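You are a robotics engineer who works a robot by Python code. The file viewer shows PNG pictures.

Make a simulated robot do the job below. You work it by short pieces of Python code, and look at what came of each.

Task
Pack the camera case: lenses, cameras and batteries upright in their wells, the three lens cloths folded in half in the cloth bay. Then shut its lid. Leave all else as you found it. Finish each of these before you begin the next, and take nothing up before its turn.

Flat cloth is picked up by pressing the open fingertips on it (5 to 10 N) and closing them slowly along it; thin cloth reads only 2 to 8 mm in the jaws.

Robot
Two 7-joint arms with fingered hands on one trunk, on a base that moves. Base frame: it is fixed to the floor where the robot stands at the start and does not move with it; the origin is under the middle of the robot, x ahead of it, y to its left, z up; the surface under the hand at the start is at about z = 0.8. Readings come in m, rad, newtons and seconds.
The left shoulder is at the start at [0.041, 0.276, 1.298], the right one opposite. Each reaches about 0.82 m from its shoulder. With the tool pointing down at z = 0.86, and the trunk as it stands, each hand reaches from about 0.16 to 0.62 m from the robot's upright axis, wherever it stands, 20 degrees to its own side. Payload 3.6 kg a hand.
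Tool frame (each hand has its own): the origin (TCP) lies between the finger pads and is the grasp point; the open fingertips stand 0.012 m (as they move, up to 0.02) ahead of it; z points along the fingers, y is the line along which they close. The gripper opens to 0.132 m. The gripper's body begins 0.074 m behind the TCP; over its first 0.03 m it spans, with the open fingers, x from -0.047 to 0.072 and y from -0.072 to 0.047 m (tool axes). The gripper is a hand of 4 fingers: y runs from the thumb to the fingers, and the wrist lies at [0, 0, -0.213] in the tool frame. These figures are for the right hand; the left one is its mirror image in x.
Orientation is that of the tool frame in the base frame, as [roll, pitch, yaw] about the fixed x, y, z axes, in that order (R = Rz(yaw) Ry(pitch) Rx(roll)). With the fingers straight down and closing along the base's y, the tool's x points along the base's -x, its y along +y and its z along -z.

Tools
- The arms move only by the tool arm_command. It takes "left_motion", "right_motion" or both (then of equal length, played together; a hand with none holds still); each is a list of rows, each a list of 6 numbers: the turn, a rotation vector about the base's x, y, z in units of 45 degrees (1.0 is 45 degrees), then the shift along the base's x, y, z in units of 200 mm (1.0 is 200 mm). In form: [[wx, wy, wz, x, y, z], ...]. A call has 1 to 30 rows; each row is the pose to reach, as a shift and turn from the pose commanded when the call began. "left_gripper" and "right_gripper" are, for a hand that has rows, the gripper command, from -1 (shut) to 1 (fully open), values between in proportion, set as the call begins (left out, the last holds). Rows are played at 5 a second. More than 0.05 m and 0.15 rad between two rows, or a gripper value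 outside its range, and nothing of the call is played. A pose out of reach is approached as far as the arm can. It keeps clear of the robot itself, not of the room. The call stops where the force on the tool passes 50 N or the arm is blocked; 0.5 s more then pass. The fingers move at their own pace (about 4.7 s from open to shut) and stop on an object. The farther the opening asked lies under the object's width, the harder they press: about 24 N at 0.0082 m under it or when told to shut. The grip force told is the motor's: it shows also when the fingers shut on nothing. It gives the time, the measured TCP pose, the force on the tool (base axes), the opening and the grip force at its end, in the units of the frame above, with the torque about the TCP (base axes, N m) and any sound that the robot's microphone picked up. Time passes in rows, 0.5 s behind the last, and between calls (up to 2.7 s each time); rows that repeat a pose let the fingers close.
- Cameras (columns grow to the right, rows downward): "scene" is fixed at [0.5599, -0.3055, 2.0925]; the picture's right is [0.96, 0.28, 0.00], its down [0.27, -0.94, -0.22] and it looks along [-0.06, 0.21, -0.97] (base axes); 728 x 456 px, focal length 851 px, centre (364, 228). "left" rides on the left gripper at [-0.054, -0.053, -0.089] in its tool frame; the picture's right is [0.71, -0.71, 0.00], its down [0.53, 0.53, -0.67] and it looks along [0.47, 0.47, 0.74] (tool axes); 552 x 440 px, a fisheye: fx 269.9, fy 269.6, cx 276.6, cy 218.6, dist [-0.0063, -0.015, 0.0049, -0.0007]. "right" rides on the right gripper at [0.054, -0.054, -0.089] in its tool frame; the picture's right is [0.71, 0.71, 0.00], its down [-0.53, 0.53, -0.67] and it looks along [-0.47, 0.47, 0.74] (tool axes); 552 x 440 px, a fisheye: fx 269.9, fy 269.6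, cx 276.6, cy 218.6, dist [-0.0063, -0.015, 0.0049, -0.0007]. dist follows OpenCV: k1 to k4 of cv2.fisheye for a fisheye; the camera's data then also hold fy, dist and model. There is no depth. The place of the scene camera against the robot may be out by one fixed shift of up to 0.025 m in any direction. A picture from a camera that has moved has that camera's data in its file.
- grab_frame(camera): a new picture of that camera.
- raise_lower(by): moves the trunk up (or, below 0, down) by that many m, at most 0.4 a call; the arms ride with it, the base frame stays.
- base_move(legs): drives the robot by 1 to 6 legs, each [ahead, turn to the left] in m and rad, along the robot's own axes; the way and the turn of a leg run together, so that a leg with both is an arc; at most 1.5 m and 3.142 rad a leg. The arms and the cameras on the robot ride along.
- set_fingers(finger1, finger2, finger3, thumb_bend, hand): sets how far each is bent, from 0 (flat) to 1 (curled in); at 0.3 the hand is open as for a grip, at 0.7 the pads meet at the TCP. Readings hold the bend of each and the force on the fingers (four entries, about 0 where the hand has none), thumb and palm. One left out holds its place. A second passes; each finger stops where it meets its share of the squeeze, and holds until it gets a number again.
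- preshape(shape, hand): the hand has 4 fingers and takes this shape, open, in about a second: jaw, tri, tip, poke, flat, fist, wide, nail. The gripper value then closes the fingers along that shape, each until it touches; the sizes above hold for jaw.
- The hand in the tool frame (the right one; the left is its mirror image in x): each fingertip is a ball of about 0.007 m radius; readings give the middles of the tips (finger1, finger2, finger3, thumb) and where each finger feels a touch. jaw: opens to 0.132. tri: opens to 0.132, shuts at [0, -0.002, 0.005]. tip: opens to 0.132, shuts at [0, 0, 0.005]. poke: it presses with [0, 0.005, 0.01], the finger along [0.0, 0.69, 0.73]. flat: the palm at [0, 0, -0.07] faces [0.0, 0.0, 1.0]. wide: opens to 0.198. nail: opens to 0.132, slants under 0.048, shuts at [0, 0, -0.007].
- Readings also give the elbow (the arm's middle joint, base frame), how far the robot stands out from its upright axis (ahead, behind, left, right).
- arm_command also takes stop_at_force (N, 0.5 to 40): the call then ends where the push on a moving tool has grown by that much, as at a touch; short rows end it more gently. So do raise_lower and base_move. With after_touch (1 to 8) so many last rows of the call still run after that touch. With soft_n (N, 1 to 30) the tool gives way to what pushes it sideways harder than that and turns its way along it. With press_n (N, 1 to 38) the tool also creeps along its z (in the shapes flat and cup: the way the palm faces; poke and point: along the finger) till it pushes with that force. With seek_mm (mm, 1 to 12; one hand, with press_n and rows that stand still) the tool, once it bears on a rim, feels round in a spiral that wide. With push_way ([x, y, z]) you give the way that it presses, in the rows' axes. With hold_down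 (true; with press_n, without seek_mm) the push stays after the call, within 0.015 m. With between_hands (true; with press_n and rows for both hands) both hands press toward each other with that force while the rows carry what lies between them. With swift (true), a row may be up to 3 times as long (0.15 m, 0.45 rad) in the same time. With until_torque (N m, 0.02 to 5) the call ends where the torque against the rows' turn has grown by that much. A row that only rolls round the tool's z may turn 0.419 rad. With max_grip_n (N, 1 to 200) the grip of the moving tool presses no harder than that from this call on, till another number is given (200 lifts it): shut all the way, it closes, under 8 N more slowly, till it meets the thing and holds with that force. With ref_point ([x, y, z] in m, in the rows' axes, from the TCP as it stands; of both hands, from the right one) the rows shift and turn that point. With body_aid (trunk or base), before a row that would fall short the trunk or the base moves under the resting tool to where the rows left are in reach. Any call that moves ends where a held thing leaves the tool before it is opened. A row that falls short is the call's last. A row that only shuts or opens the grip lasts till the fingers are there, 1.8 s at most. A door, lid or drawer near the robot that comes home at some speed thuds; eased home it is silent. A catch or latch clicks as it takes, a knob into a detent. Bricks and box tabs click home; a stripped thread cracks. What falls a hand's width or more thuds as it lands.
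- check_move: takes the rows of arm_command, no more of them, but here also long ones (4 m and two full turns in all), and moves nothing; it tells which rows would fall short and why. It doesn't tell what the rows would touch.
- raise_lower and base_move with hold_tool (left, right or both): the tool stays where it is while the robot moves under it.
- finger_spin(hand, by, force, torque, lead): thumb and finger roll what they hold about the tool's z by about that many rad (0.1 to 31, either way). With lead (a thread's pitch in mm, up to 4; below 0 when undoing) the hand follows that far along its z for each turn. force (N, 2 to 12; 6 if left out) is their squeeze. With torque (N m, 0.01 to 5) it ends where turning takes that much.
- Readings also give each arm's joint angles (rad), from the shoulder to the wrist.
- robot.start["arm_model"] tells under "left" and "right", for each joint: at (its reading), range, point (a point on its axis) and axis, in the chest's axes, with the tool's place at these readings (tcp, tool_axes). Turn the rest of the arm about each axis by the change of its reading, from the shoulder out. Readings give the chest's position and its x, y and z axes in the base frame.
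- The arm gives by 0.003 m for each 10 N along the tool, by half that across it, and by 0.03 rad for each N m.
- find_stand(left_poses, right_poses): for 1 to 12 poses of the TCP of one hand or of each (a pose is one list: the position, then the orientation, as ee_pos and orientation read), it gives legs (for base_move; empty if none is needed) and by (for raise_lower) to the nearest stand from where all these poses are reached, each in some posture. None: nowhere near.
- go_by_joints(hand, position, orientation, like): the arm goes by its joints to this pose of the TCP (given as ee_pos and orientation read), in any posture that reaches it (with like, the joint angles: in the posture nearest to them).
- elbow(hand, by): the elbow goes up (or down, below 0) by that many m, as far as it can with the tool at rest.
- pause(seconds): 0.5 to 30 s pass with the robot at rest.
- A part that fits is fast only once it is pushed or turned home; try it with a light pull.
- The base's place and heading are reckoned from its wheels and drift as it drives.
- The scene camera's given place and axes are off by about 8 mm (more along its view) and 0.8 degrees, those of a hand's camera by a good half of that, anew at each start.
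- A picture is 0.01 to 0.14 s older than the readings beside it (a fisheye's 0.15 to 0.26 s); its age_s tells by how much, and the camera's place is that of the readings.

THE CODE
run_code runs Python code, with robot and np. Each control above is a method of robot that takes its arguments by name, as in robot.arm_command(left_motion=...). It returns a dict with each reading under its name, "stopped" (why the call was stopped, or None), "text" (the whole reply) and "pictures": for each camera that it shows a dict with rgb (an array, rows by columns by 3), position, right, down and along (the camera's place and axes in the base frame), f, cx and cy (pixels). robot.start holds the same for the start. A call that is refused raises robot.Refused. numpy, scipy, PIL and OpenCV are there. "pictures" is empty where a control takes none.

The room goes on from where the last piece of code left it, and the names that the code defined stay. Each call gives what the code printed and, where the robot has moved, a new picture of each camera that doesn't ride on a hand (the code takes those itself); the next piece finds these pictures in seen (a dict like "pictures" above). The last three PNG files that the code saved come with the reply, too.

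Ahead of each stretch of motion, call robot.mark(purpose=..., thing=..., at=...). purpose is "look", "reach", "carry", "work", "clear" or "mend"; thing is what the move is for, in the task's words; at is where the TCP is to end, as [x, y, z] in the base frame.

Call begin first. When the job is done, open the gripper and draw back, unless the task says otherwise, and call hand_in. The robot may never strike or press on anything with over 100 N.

Request:
begin()

```text
The code runs in /workdir/runs/start0.
clock: 0.0
left_ee_pos: [0.3518, 0.0106, 1.1294]
left_orientation: [3.136, -0.007, 3.137]
left_ft_force: [0.0, 0.0, 0.0]
left_ft_torque: [0.0, 0.0, 0.0]
left_grip_width: 0.132
left_gripper_force: 0.1
left_shape: jaw
left_bend: [0.3, 0.3, 0.3, 0.3]
left_finger forces: [0.1, 0.0, 0.0, 0.1, 0.1, 0.0]
left_fingertips: [[-0.0727, 0.0004, 0.0052], [0.0, 0.0736, 0.0052], [0.0736, -0.0002, 0.0047], [-0.0004, -0.0727, 0.0056]]
left_joint angles: [1.613, 0.483, -1.21, 1.829, -1.459, 1.621, 0.096]
left_elbow: [0.3521, 0.2992, 1.3281]
right_ee_pos: [0.4348, -0.3203, 1.1111]
right_orientation: [-3.136, -0.007, 3.137]
right_ft_force: [0.0, 0.0, 0.0]
right_ft_torque: [0.0, 0.0, 0.0]
right_grip_width: 0.132
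right_gripper_force: 0.2
right_shape: jaw
right_bend: [0.3, 0.3, 0.3, 0.3]
right_finger forces: [0.0, 0.0, 0.0, 0.1, 0.0, 0.0]
right_fingertips: [[0.0718, 0.0003, 0.0049], [0.0003, 0.0721, 0.0048], [-0.0722, 0.0, 0.0046], [0.0002, -0.0729, 0.0048]]
right_joint angles: [1.192, 1.25, -1.0, 1.89, -1.511, 1.653, 2.471]
right_elbow: [0.2328, -0.5249, 1.303]
trunk travel left (down, up): [-0.554, 0.122]
robot x, y, heading: [-0.0017, 0.0013, 0.003]
stands out: [0.52, 0.26, 0.36, 0.59]
chest position: [0.0021, -0.0003, 1.2765]
chest axes: [[1.0, 0.0, -0.0048], [0.0, 1.0, 0.0], [0.0048, 0.0, 1.0]]
at 0 s; pictures: scene
```

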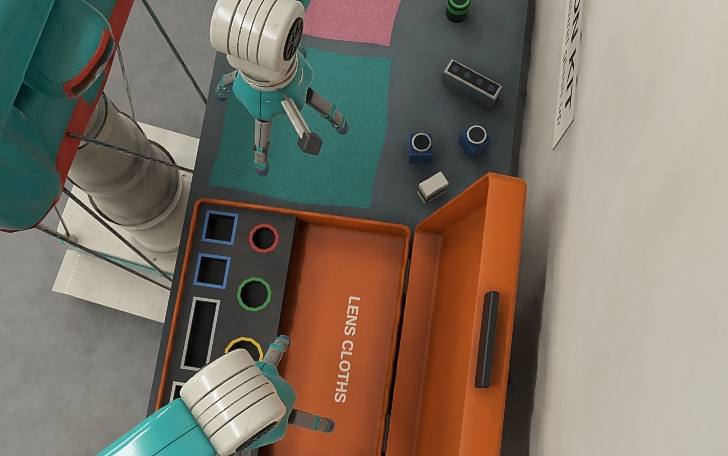

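```python
import numpy as np, cv2, json
from PIL import Image
print(robot.start.keys())
print(robot.start['arm_model'])
P={}
for c in ['scene','left','right']:
    r=robot.grab_frame(camera=c)
    p=r['pictures'][c]; P[c]=p
    print(c,{k:v for k,v in p.items() if k!='rgb'})
    im=Image.fromarray(p['rgb']); im=im.resize((im.width*2,im.height*2),Image.LANCZOS); im.save(f'{c}0.png')
print(r['text'])
```

```text
dict_keys(['stopped', 'text', 'clock', 'left_ee_pos', 'left_orientation', 'left_ft_force', 'left_ft_torque', 'left_grip_width', 'left_gripper_force', 'left_shape', 'left_bend', 'left_finger forces', 'left_fingertips', 'left_joint angles', 'left_elbow', 'right_ee_pos', 'right_orientation', 'right_ft_force', 'right_ft_torque', 'right_grip_width', 'right_gripper_force', 'right_shape', 'right_bend', 'right_finger forces', 'right_fingertips', 'right_joint angles', 'right_elbow', 'trunk travel left (down, up)', 'robot x, y, heading', 'stands out', 'chest position', 'chest axes', 'pictures', 'arm_model'])
{'left': {'at': [1.61251, 0.48433, -1.21021, 1.82928, -1.4584, 1.62071, 0.09529], 'range': [[-1.15192, 2.96706], [-0.40143, 2.56563], [-2.56563, 2.56563], [0.03491, 2.51327], [-2.86234, 2.86234], [-2.00713, 2.00713], [-3.00197, 3.00197]], 'point': [[0.0188, 0.2146, 0.0015], [0.0389, 0.2765, 0.0215], [0.1308, 0.2917, 0.0303], [0.3499, 0.2986, 0.053], [0.3696, 0.2042, 0.0604], [0.35, 0.0096, 0.0693], [0.3499, 0.0098, 0.0143]], 'axis': [[0.0003, -0.9554, -0.2955], [-0.0426, -0.2952, 0.9545], [-0.9821, -0.163, -0.0943], [0.1046, -0.0559, -0.9929], [0.0997, 0.994, -0.0455], [0.995, -0.0999, -0.0025], [0.0021, -0.0048, 1.0]], 'slides': [False, False, False, False, False, False, False], 'tcp': [0.3496, 0.0106, -0.1436], 'tool_axes': [[-1.0, 0.0048, 0.0021], [0.0048, 1.0, 0.0047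], [-0.0021, 0.0048, -1.0]]}, 'right': {'at': [1.19206, 1.24931, -1.00025, 1.89072, -1.51076, 1.65283, 2.47208], 'range': [[-1.15192, 2.96706], [-0.40143, 2.56563], [-2.56563, 2.56563], [0.03491, 2.51327], [-2.86234, 2.86234], [-2.00713, 2.00713], [-3.00197, 3.00197]], 'point': [[0.0188, -0.2145, 0.0015], [0.0375, -0.2788, 0.0136], [0.0881, -0.3575, 0.0169], [0.2307, -0.5252, 0.0273], [0.3107, -0.4717, 0.0363], [0.4327, -0.3193, 0.0515], [0.4327, -0.3196, -0.0035]], 'axis': [[-0.0003, -0.9553, 0.2956], [-0.369, -0.2746, -0.8879], [0.541, -0.8403, 0.0351], [-0.0976, -0.0213, 0.995], [0.6229, 0.7785, 0.0778], [-0.7807, 0.6249, -0.0028], [-0.0005, -0.0051, -1.0]], 'slides': [False, False, False, False, False, False, False], 'tcp': [0.4326, -0.3204, -0.1614], 'tool_axes': [[-1.0, 0.0055, 0.0005], [0.0055, 1.0, -0.0051], [-0.0005, -0.0051, -1.0]]}}
scene {'position': array([ 0.5599, -0.3055,  2.0925]), 'right': array([0.9609, 0.2771, 0.    ]), 'down': array([ 0.2701, -0.9368, -0.2226]), 'along': array([-0.0617,  0.2138, -0.9749]), 'f': 850.9, 'cx': 364.0, 'cy': 228.0, 'age_s': 0.067}
left {'position': array([ 0.4057, -0.044 ,  1.2188]), 'right': array([-0.7108, -0.7033,  0.0023]), 'down': array([-0.5176,  0.5253,  0.6753]), 'along': array([-0.4762,  0.4789, -0.7375]), 'f': 269.9, 'cx': 276.6, 'cy': 218.6, 'fy': 269.6, 'dist': array([-0.0063, -0.015 ,  0.0049, -0.0007]), 'model': 'fisheye', 'age_s': 0.232}
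right {'position': array([ 0.381 , -0.3735,  1.1995]), 'right': array([-0.7029,  0.7113,  0.0015]), 'down': array([0.5336, 0.5259, 0.6623]), 'along': array([ 0.4704,  0.4663, -0.7493]), 'f': 269.9, 'cx': 276.6, 'cy': 218.6, 'fy': 269.6, 'dist': array([-0.0063, -0.015 ,  0.0049, -0.0007]), 'model': 'fisheye', 'age_s': 0.175}
taken
at 0 s; pictures: scene0.png, left0.png, right0.png
```

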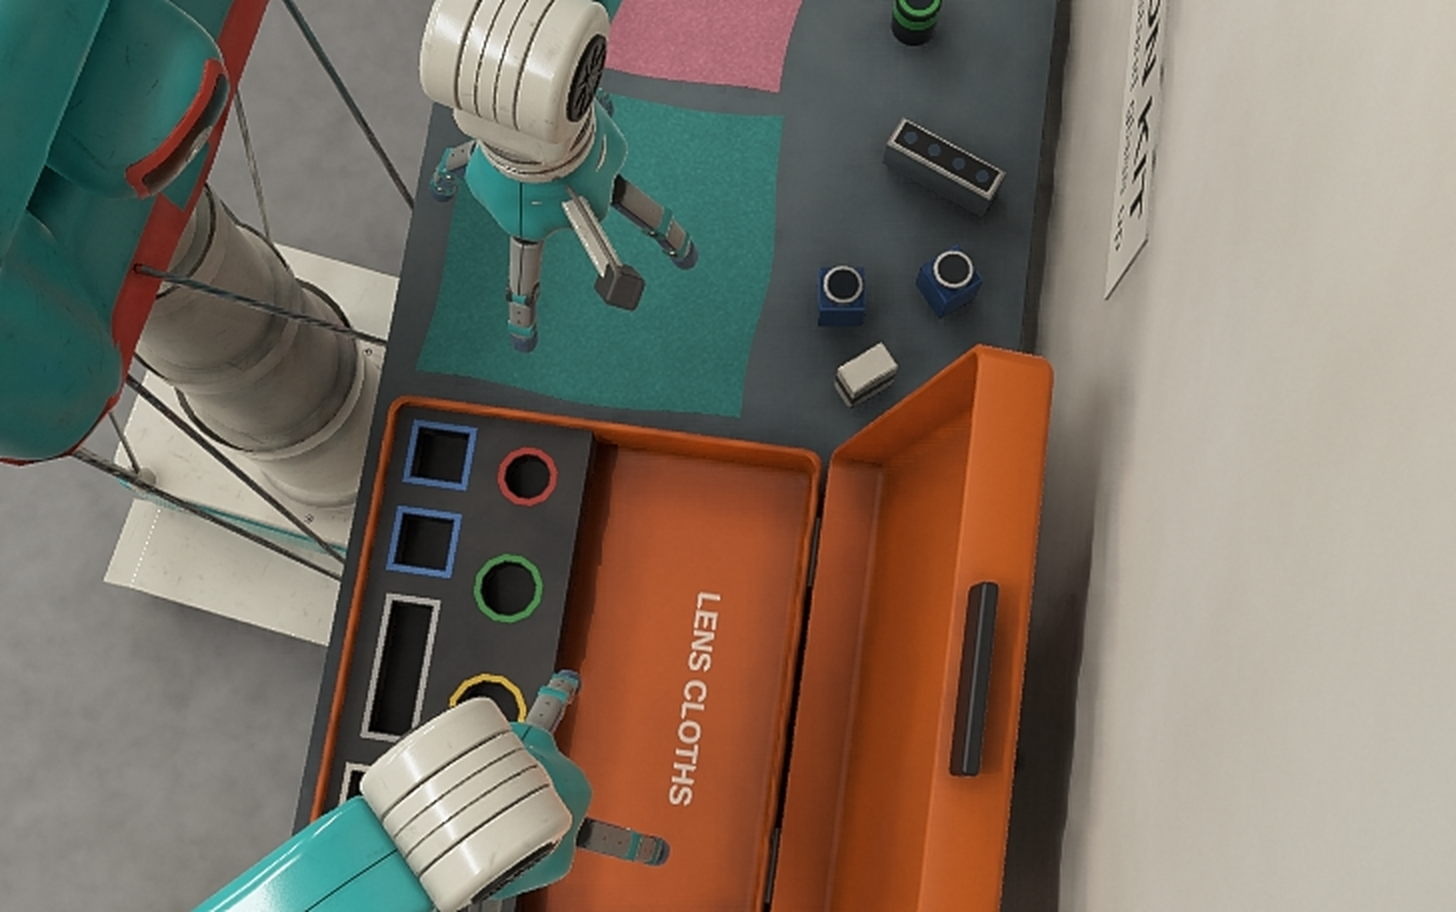

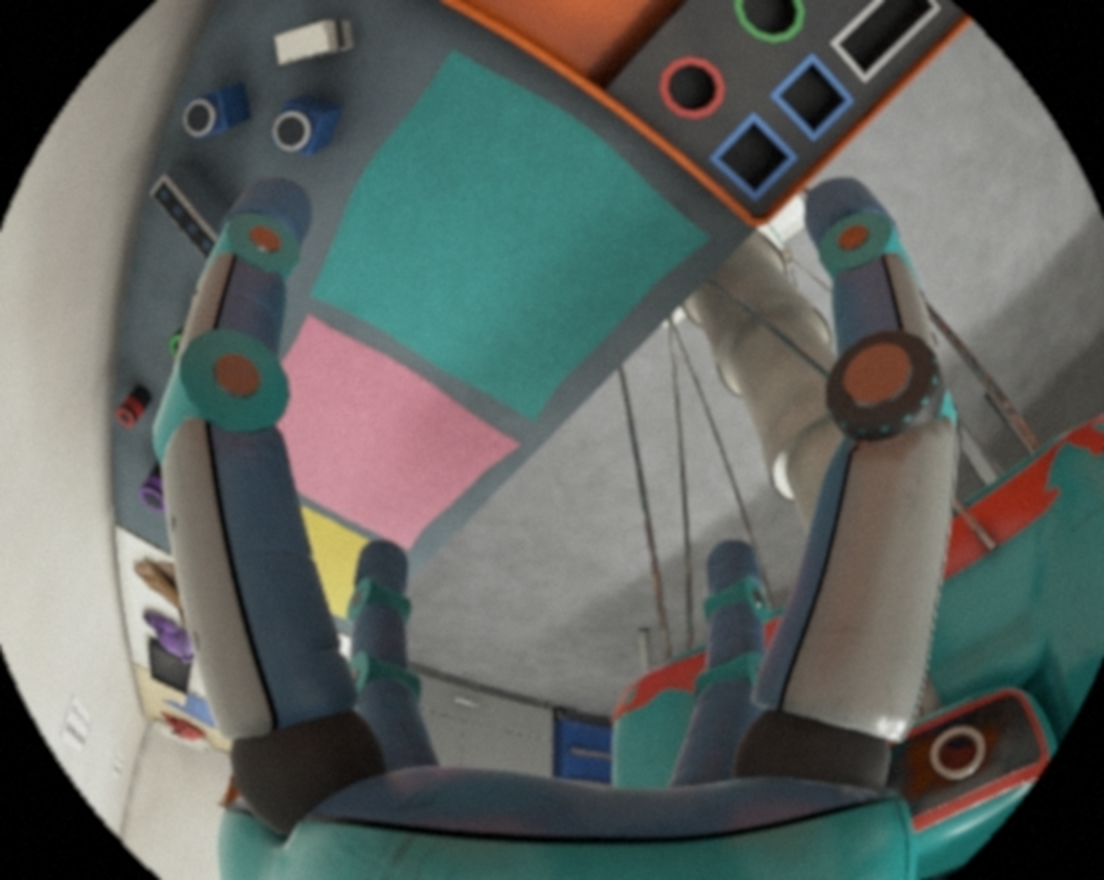

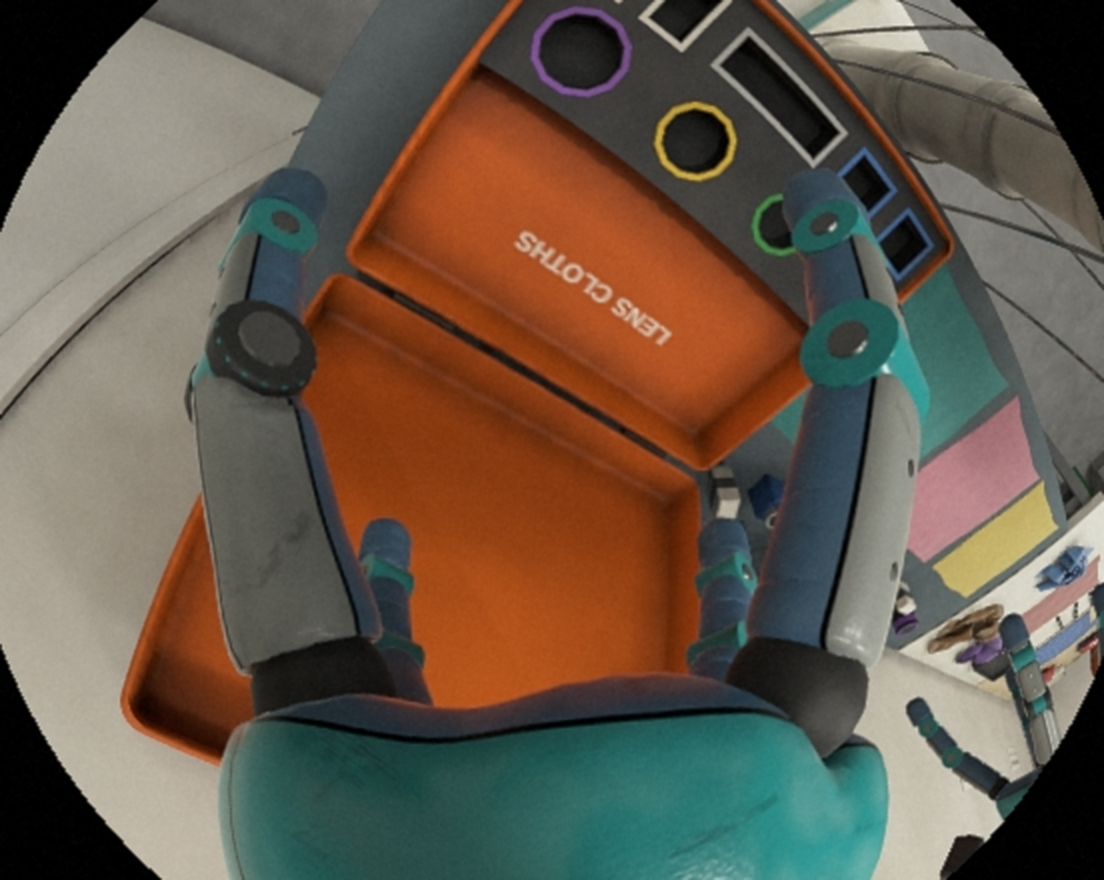

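```python
from scipy.spatial.transform import Rotation as Rot
from PIL import ImageDraw
def ray(p,u,v):
    x=(u-p['cx'])/p['f']; y=(v-p['cy'])/p.get('fy',p['f'])
    if p.get('model')=='fisheye':
        k=p['dist']; td=np.hypot(x,y); t=td
        for _ in range(20):
            f=t*(1+k[0]*t**2+k[1]*t**4+k[2]*t**6+k[3]*t**8)-td
            d=1+3*k[0]*t**2+5*k[1]*t**4+7*k[2]*t**6+9*k[3]*t**8
            t-=f/d
        s=np.sin(t)/max(td,1e-9); d=np.array([x*s,y*s,np.cos(t)])
    else:
        d=np.array([x,y,1.]); d/=np.linalg.norm(d)
    return d[0]*np.array(p['right'])+d[1]*np.array(p['down'])+d[2]*np.array(p['along'])
def bp(p,u,v,z):
    d=ray(p,u,v); o=np.array(p['position']); return o+d*(z-o[2])/d[2]
def proj(p,X):
    X=np.asarray(X,float); D=X-np.array(p['position'])
    x=D@np.array(p['right']); y=D@np.array(p['down']); z=D@np.array(p['along'])
    if p.get('model')=='fisheye':
        k=p['dist']; r=np.hypot(x,y); t=np.arctan2(r,z)
        td=t*(1+k[0]*t**2+k[1]*t**4+k[2]*t**6+k[3]*t**8); s=td/np.maximum(r,1e-9)
        return np.stack([p['cx']+p['f']*x*s,p['cy']+p['fy']*y*s],-1)
    return np.stack([p['cx']+p['f']*x/z,p['cy']+p['f']*y/z],-1)
def tri(obs):
    A=np.zeros((3,3));b=np.zeros(3)
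    for p,u,v in obs:
        d=ray(p,u,v);M=np.eye(3)-np.outer(d,d);A+=M;b+=M@np.array(p['position'])
    X=np.linalg.solve(A,b)
    return X,[float(np.linalg.norm(np.cross(X-np.array(p['position']),ray(p,u,v)))) for p,u,v in obs]
def top(p,z,xr,yr,res=0.001,name=None,grid=0.05):
    # picture: up = +x, left = +y
    xs=np.arange(xr[1],xr[0],-res); ys=np.arange(yr[1],yr[0],-res)
    X,Y=np.meshgrid(xs,ys,indexing='ij')
    uv=proj(p,np.stack([X,Y,np.full_like(X,z)],-1)).astype(np.float32)
    im=cv2.remap(np.ascontiguousarray(p['rgb']),uv[...,0],uv[...,1],cv2.INTER_CUBIC)
    im=Image.fromarray(im)
    if grid:
        ov=Image.new('RGBA',im.size,(0,0,0,0)); d=ImageDraw.Draw(ov)
        for x in np.arange(np.ceil(xr[0]/grid)*grid,xr[1],grid):
            r=(xr[1]-x)/res; d.line([(0,r),(im.width,r)],fill=(255,255,255,70)); d.text((2,r),f'{x:.2f}',fill=(255,255,0,255))
        for y in np.arange(np.ceil(yr[0]/grid)*grid,yr[1],grid):
            c=(yr[1]-y)/res; d.line([(c,0),(c,im.height)],fill=(255,255,255,70)); d.text((c+2,2),f'{y:.2f}',fill=(255,255,0,255))
        im=Image.alpha_composite(im.convert('RGBA'),ov).convert('RGB')
    if name: im.save(name)
    return im
def crop(p,u0,v0,u1,v1,s=6,name=None):
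    im=Image.fromarray(p['rgb'][v0:v1,u0:u1]).resize(((u1-u0)*s,(v1-v0)*s),Image.BICUBIC)
    d=ImageDraw.Draw(im)
    st=10 if s>=5 else 20
    for u in range((u0//st+1)*st,u1,st): d.line([((u-u0+.5)*s,0),((u-u0+.5)*s,6)],fill='yellow'); d.text(((u-u0)*s,8),str(u),fill='yellow')
    for v in range((v0//st+1)*st,v1,st): d.line([(0,(v-v0+.5)*s),(6,(v-v0+.5)*s)],fill='yellow'); d.text((8,(v-v0)*s),str(v),fill='yellow')
    if name: im.save(name)
    return im
P0=dict(P)
top(P['scene'],0.8,(0.15,0.85),(-0.6,0.5),0.0008,'t_scene.png')
top(P['left'],0.8,(0.1,0.85),(-0.4,1.0),0.001,'t_left.png')
top(P['right'],0.8,(0.1,0.85),(-0.8,1.0),0.0012,'t_right.png')
```

```text
at 0 s; pictures: t_scene.png, t_left.png, t_right.png
```

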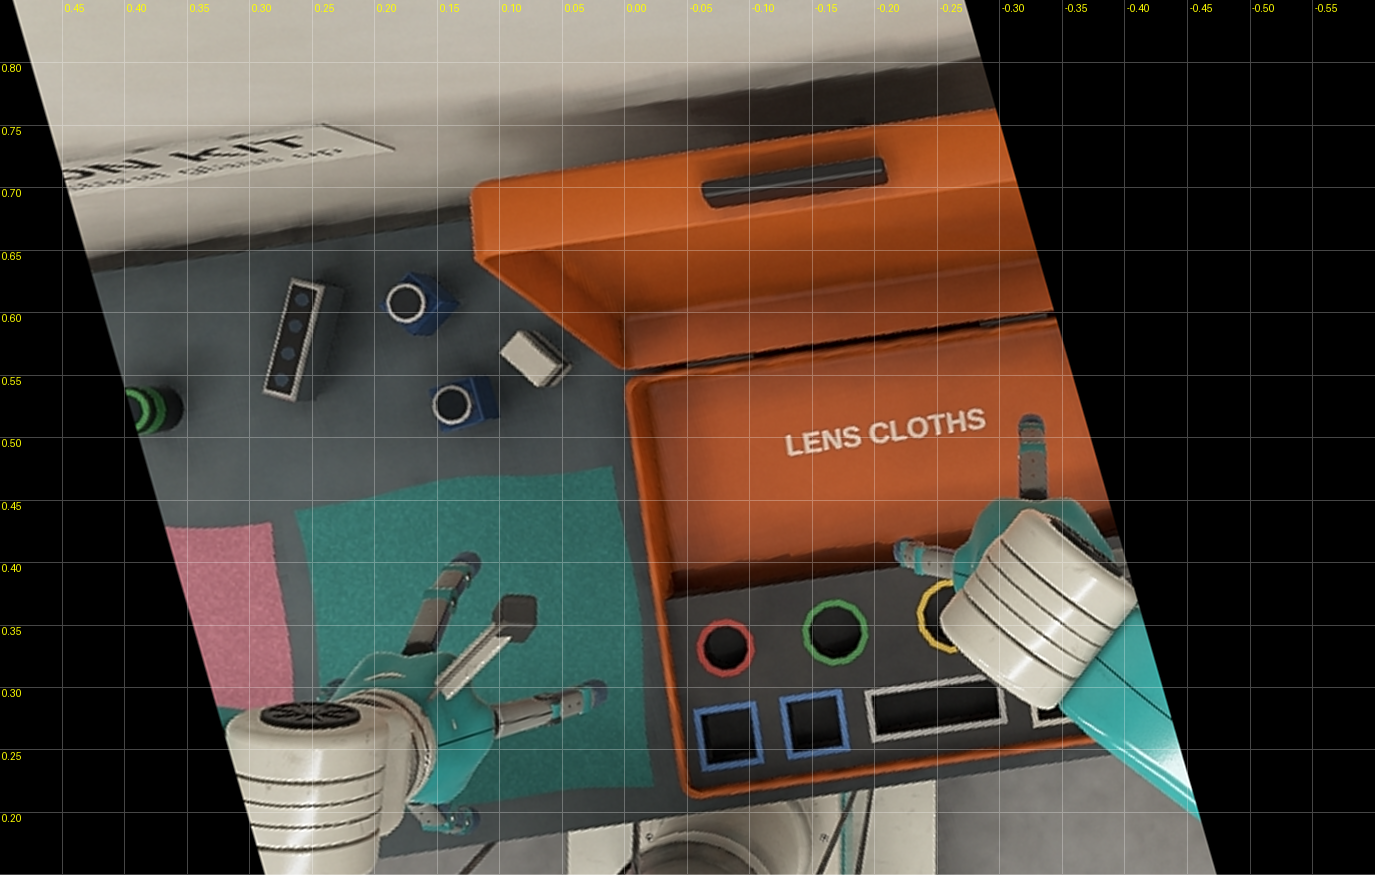

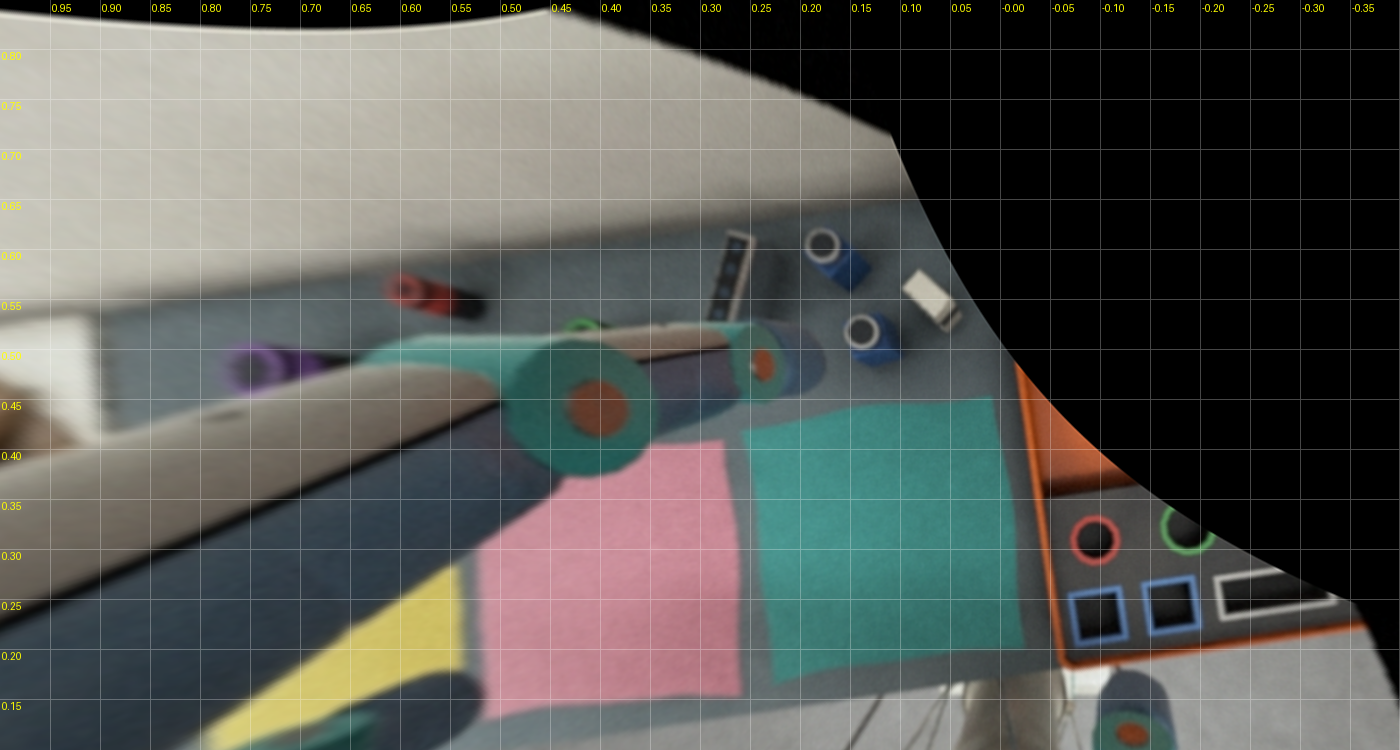

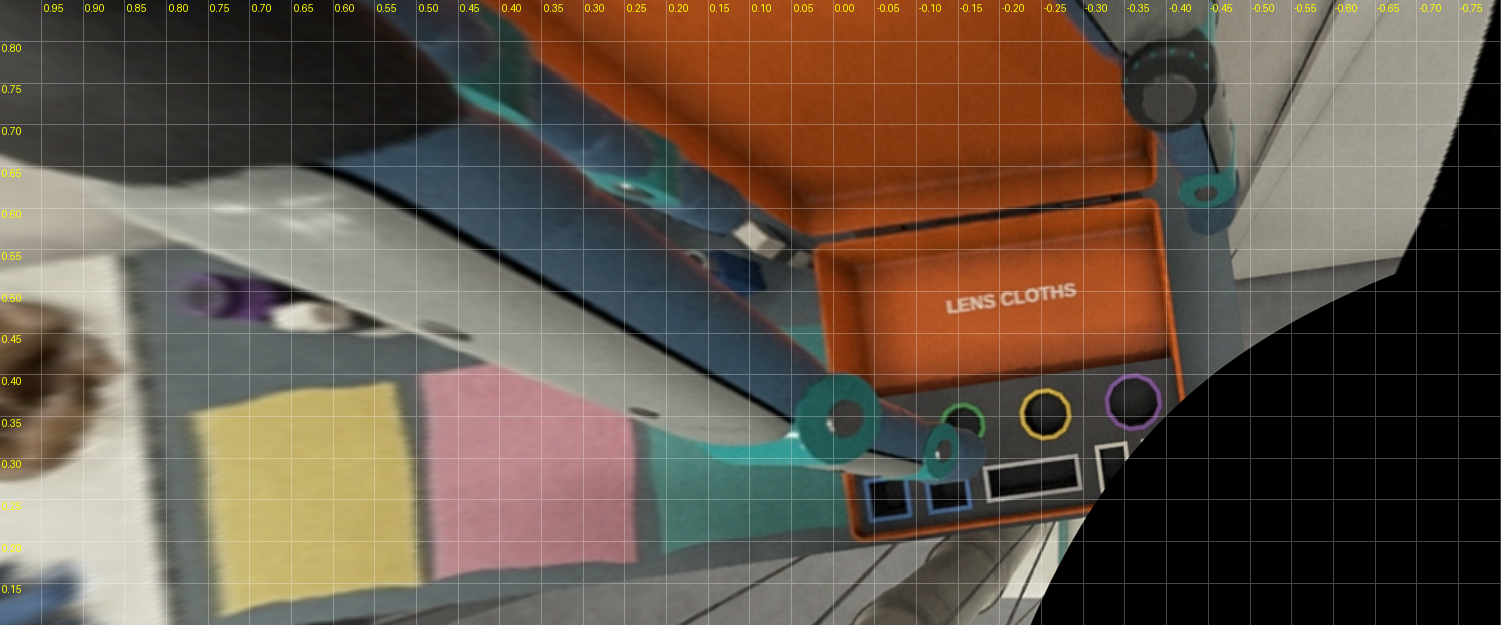

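```python
crop(P['scene'],390,0,600,220,6,'c1.png')
crop(P['left'],30,0,200,290,5,'c2.png')
crop(P['right'],400,200,552,380,7,'c3.png')
```

```text
at 0 s; pictures: c1.png, c2.png, c3.png
```

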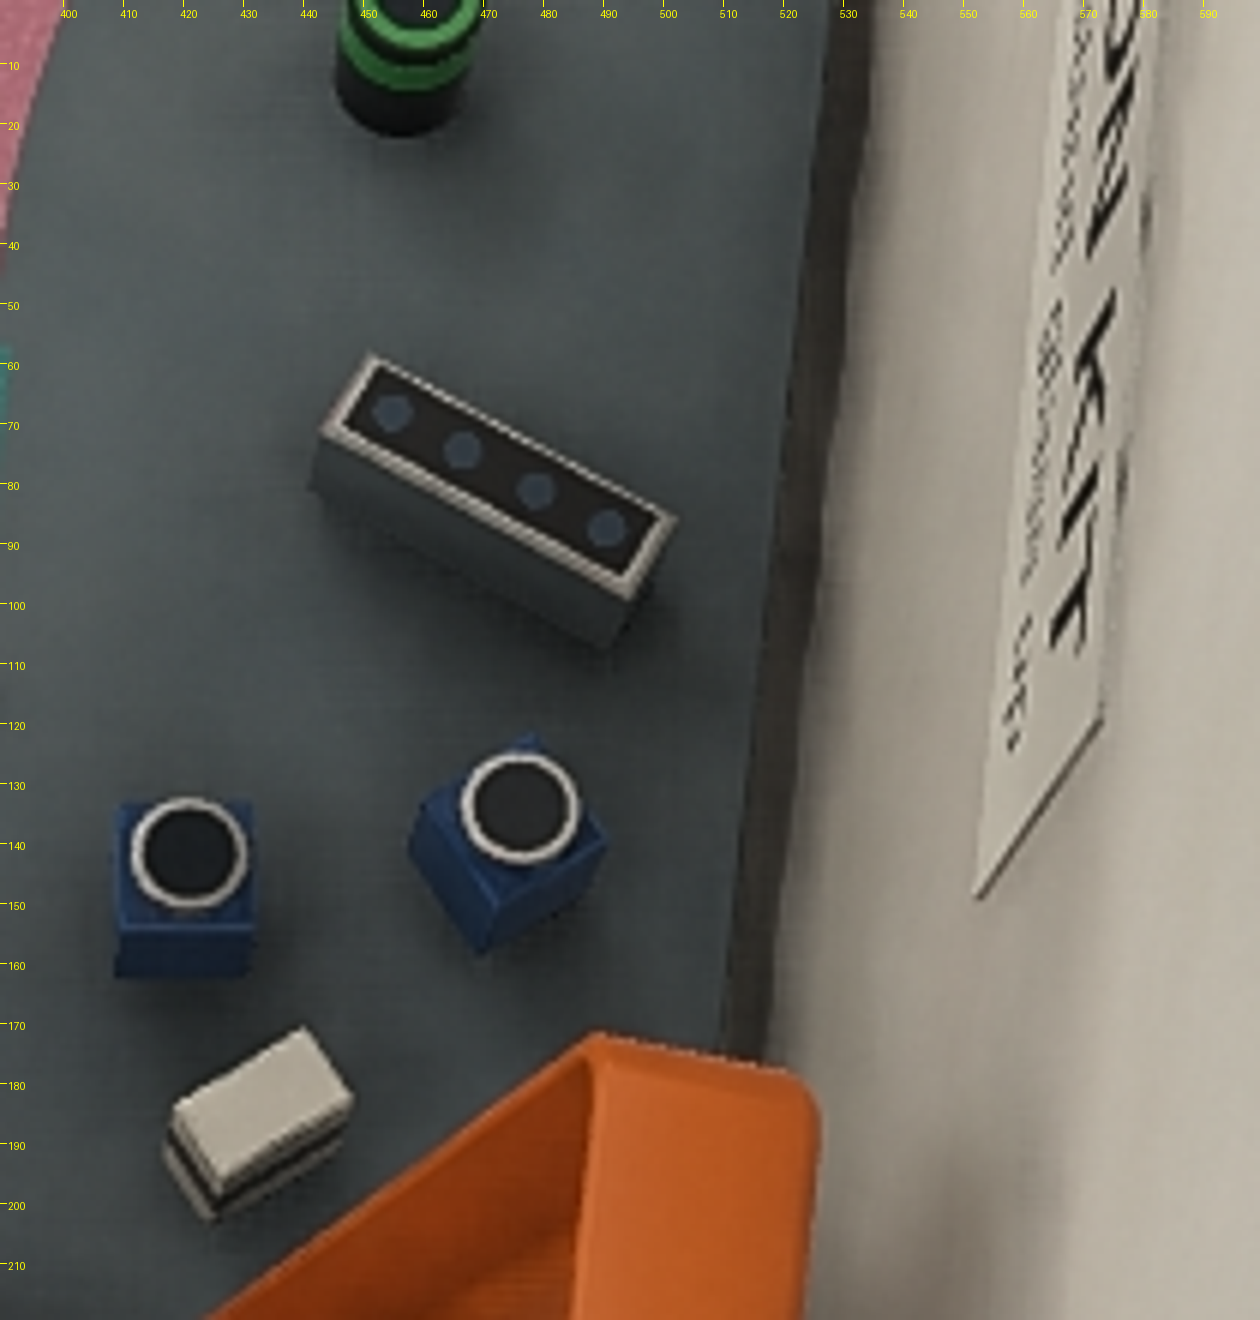

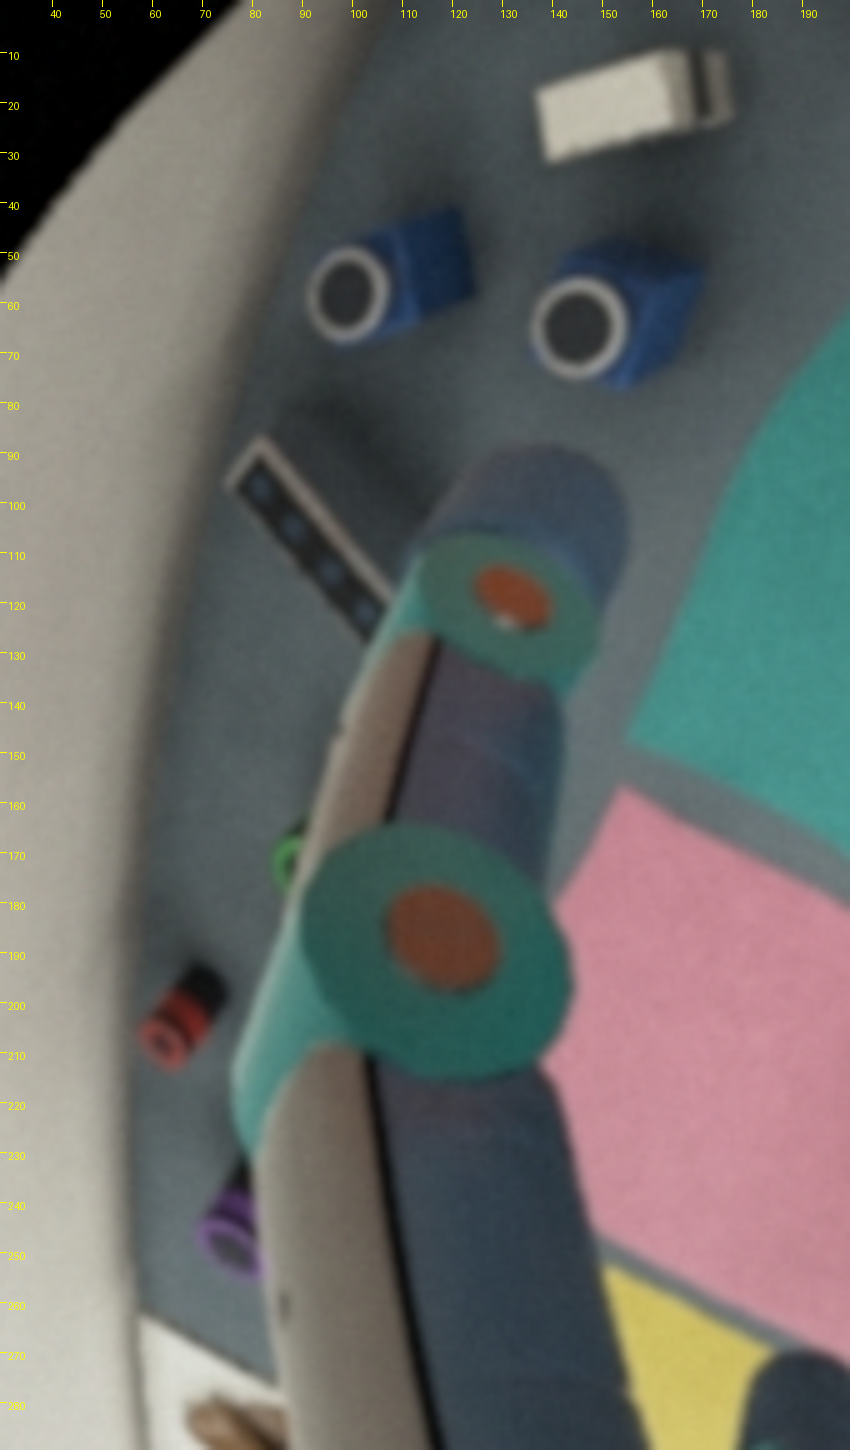

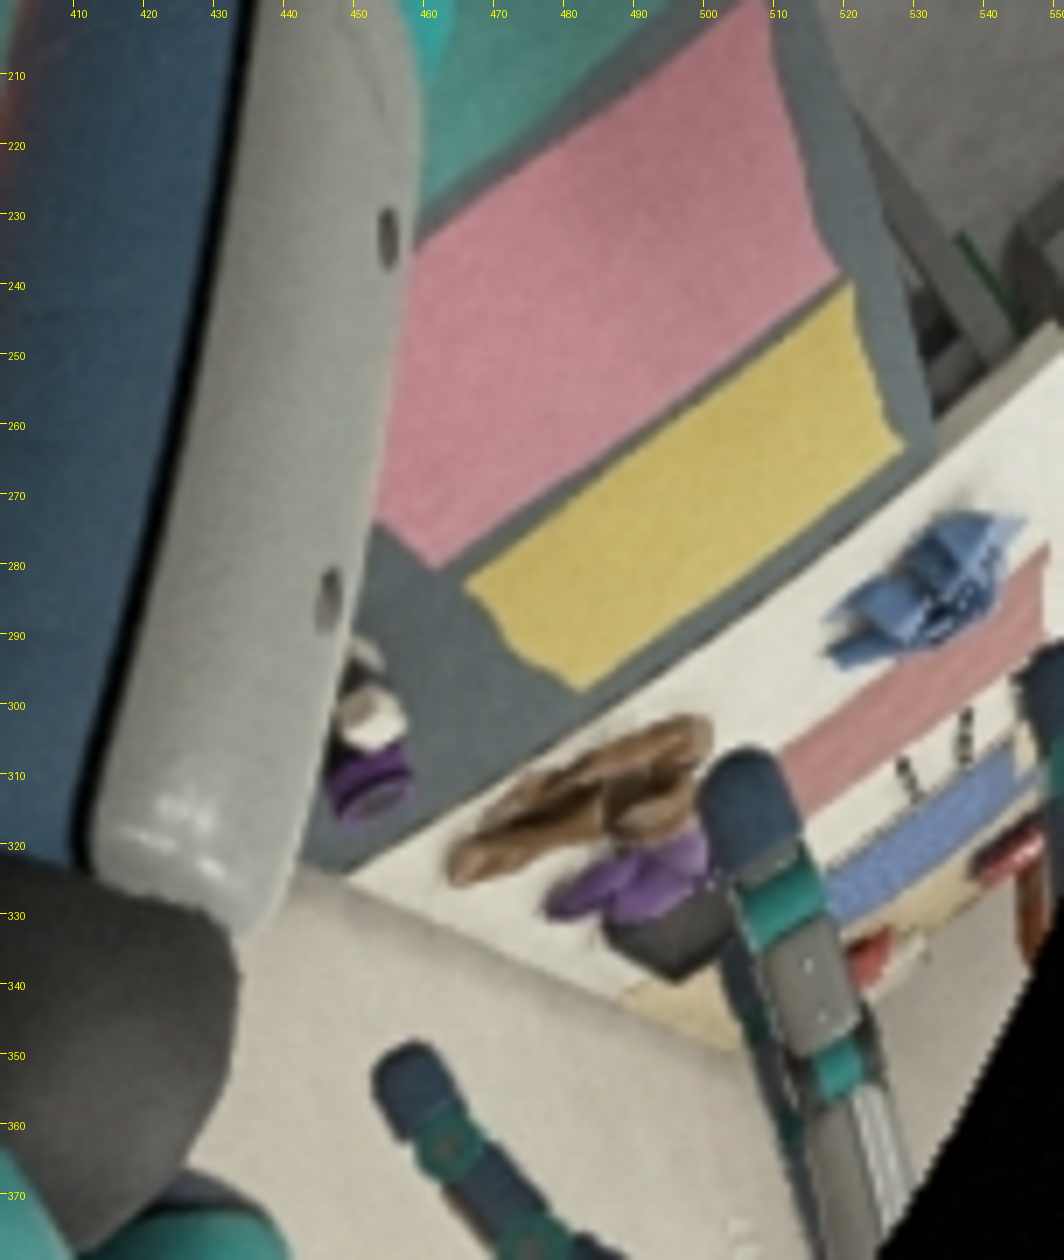

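```python
S,L,Rr=P0['scene'],P0['left'],P0['right']
print('red well',tri([(S,263.5,238),(L,346,44)]))
print('blue1 well',tri([(S,220,227.5),(L,377,78.5)]), tri([(L,377,78.5),(Rr,452,122)]))
print('blue2 well',tri([(S,212,271),(L,406,49)]), tri([(L,406,49),(Rr,433,93)]))
print('cube1',tri([(S,420.9,141.5),(L,145.3,65)]))
print('cube2',tri([(S,476,134),(L,99,58.3)]))
print('cloth corner',tri([(S,390.5,58),(L,155.5,147.5)]), tri([(S,370,208),(L,227.5,25)]),tri([(S,208,185),(L,354.5,118.5)]))
print('pink corner',tri([(Rr,519,238.5),(L,205,272)]), tri([(Rr,510,198),(L,260,222)]))
print('purple',tri([(Rr,452.5,314),(L,75.5,248.5)]))
def pose(x,y,z,yaw=0): return [x,y,z,np.pi,0,np.pi+yaw]
for poses in ([pose(0.48,0.68,0.86)],[pose(0.365,-0.35,0.9)],[pose(0.48,0.68,0.86),pose(0.365,-0.35,0.9)],[pose(0.48,0.68,0.86),pose(0.365,-0.35,0.9),pose(0.55,0.53,0.85),pose(0.6,0.15,0.85),pose(0.28,-0.38,0.9),pose(0.26,-0.08,0.9)]):
    r=robot.find_stand(left_poses=poses); print(r['text'])
```

```text
red well (array([ 0.33327058, -0.08884984,  0.86072807]), [0.009929533306739432, 0.009929486491784328])
blue1 well (array([ 0.27251329, -0.09184678,  0.87579097]), [0.008228885521174099, 0.008228844014203074]) (array([ 0.25732869, -0.09274429,  0.8399568 ]), [0.006614915131274141, 0.006615243682623016])
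blue2 well (array([ 0.27585909, -0.15533458,  0.85766813]), [0.009385870091461733, 0.0093855603607127]) (array([ 0.26489825, -0.15785994,  0.83978406]), [0.004902156101435586, 0.004902574457623907])
cube1 (array([0.52488493, 0.14762167, 0.77742889]), [0.000951545450366953, 0.0009560282485761484])
cube2 (array([0.60686145, 0.17808093, 0.79663317]), [0.0013080955605290312, 0.0013115190269735858])
cloth corner (array([0.42756498, 0.28993516, 0.74920938]), [0.009183011400700304, 0.009183940794497886]) (array([0.46746798, 0.02624629, 0.71101561]), [0.008583314550924518, 0.008583678026453932]) (array([ 0.23437537, -0.03142488,  0.85851223]), [0.005560209574152522, 0.005560422566527881])
pink corner (array([0.1431122 , 0.50038184, 0.79474134]), [0.009456835303532047, 0.009457000201870035]) (array([0.15913103, 0.26014281, 0.79445272]), [0.007661215681032179, 0.007661317310632931])
purple (array([0.48838024, 0.72282659, 0.80962407]), [0.007636610078804914, 0.0076364816554103845])
legs: [[0.0, 0.785], [0.1061, 0.0], [0.0, -0.785]]
by: -0.2
legs: [[0.0, -1.25], [0.2372, 0.0], [0.0, 1.25]]
by: -0.1
legs: [[0.0, 0.785], [0.1061, 0.0], [0.0, -1.833]]
by: -0.2
legs: [[0.0, 0.785], [0.1061, 0.0], [0.0, -1.833]]
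by: -0.2
at 0 s; pictures: scene
```

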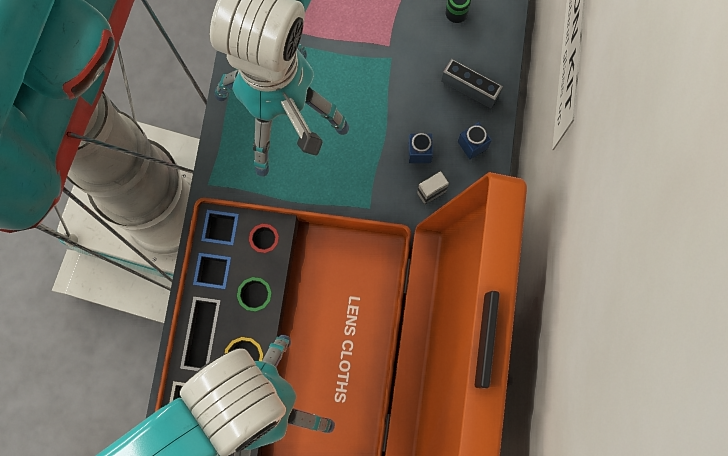

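```python
from scipy.optimize import least_squares
AM=robot.start['arm_model']
def fk(hand,q,pts=False):
    m=AM[hand]; R=np.eye(3); t=np.zeros(3); out=[]
    for i in range(7):
        a=np.array(m['axis'][i]); a=a/np.linalg.norm(a); p=np.array(m['point'][i])
        out.append(R@p+t)
        Ri=Rot.from_rotvec(a*(q[i]-m['at'][i])).as_matrix()
        t=R@(p-Ri@p)+t; R=R@Ri
    X=R@np.array(m['tcp'])+t; A=R@np.array(m['tool_axes']).T
    return (X,A,np.array(out)) if pts else (X,A)
def Rz(a): return Rot.from_rotvec([0,0,a]).as_matrix()
def Rdown(yaw): return Rot.from_euler('xyz',[np.pi,0,np.pi+yaw]).as_matrix()
def ik(hand,X,Rt,base=(0,0,0),cz=1.2765,q0=None,tries=6,margin=0.05):
    m=AM[hand]; lo=np.array(m['range'])[:,0]+margin; hi=np.array(m['range'])[:,1]-margin
    B=Rz(base[2]); Xc=B.T@(np.array(X)-np.array([base[0],base[1],cz])); Rc=B.T@Rt
    best=None; rng=np.random.default_rng(0)
    for k in range(tries):
        qs=np.clip(np.array(q0 if q0 is not None else m['at'])+(rng.normal(size=7)*0.7 if k else 0),lo+1e-3,hi-1e-3)
        def f(q):
            x,A=fk(hand,q); return np.r_[x-Xc,0.2*Rot.from_matrix(A@Rc.T).as_rotvec(),1e-3*(q-qs)]
        s=least_squares(f,qs,bounds=(lo,hi),max_nfev=60)
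        e=np.linalg.norm(s.fun[:6])
        if best is None or e<best[0]: best=(e,s.x)
        if e<5e-4: break
    e,q=best; x,A,pts=fk(hand,q,True)
    return e,q,(B@pts.T).T+np.array([base[0],base[1],cz])
print(fk('left',AM['left']['at']))
tg={'purpleL':(0.47,0.66,0.86),'redL':(0.54,0.53,0.85),'cube2':(0.59,0.16,0.85),'purpleW':(0.365,-0.36,0.89),'battW':(0.27,-0.39,0.89),'blueW':(0.26,-0.09,0.89),'redW':(0.325,-0.09,0.89)}
for h in [0,-0.5,-0.7,-0.85]:
  for dz in [-0.1,-0.2]:
    s=''
    for k,X in tg.items():
        e,q,pts=ik('left',X,Rdown(h),(0,0,h),1.2765+dz,tries=2); s+=f' {k}:{e*1000:.0f}(el {q[3]:.2f})'
    print(h,dz,s)
print(tri([(S,69,135),(L,495,272)]))
crop(S,0,0,220,330,4,'c1.png'); crop(L,290,100,552,440,4,'c2.png'); top(Rr,0.0,(-1.0,1.5),(-2.0,0.5),0.0025,'c3.png',grid=0.25)
```

```text
(array([ 0.3496,  0.0106, -0.1436]), array([[-1.    ,  0.0048, -0.0021],
       [ 0.0048,  1.    ,  0.0048],
       [ 0.0021,  0.0047, -1.    ]]))
0 -0.1  purpleL:0(el 0.64) redL:0(el 0.79) cube2:0(el 0.76) purpleW:106(el 0.79) battW:119(el 1.00) blueW:0(el 1.71) redW:0(el 1.52)
0 -0.2  purpleL:0(el 0.79) redL:0(el 0.93) cube2:0(el 0.91) purpleW:92(el 0.69) battW:99(el 0.89) blueW:0(el 1.76) redW:0(el 1.58)
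-0.5 -0.1  purpleL:0(el 1.13) redL:0(el 1.41) cube2:0(el 1.67) purpleW:15(el 0.21) battW:24(el 0.51) blueW:0(el 2.14) redW:0(el 2.04)
-0.5 -0.2  purpleL:0(el 1.17) redL:0(el 1.48) cube2:0(el 1.75) purpleW:9(el 0.20) battW:15(el 0.40) blueW:0(el 2.19) redW:0(el 2.09)
-0.7 -0.1  purpleL:36(el 1.32) redL:0(el 1.42) cube2:0(el 1.87) purpleW:0(el 0.79) battW:0(el 0.65) blueW:0(el 2.31) redW:0(el 2.24)
-0.7 -0.2  purpleL:0(el 1.10) redL:0(el 1.50) cube2:0(el 1.96) purpleW:0(el 0.87) battW:0(el 0.75) blueW:0(el 2.37) redW:0(el 2.29)
-0.85 -0.1  purpleL:0(el 1.00) redL:12(el 1.46) cube2:0(el 1.99) purpleW:0(el 1.13) battW:0(el 1.02) blueW:0(el 2.44) redW:0(el 2.39)
-0.85 -0.2  purpleL:34(el 1.10) redL:0(el 1.47) cube2:0(el 2.07) purpleW:0(el 1.19) battW:0(el 1.08) blueW:5(el 2.46) redW:0(el 2.44)
(array([ 0.11795113, -0.07535495,  1.10325724]), [0.0010619122574097113, 0.0010618784557627485])
at 0 s; pictures: c1.png, c2.png, c3.png
```

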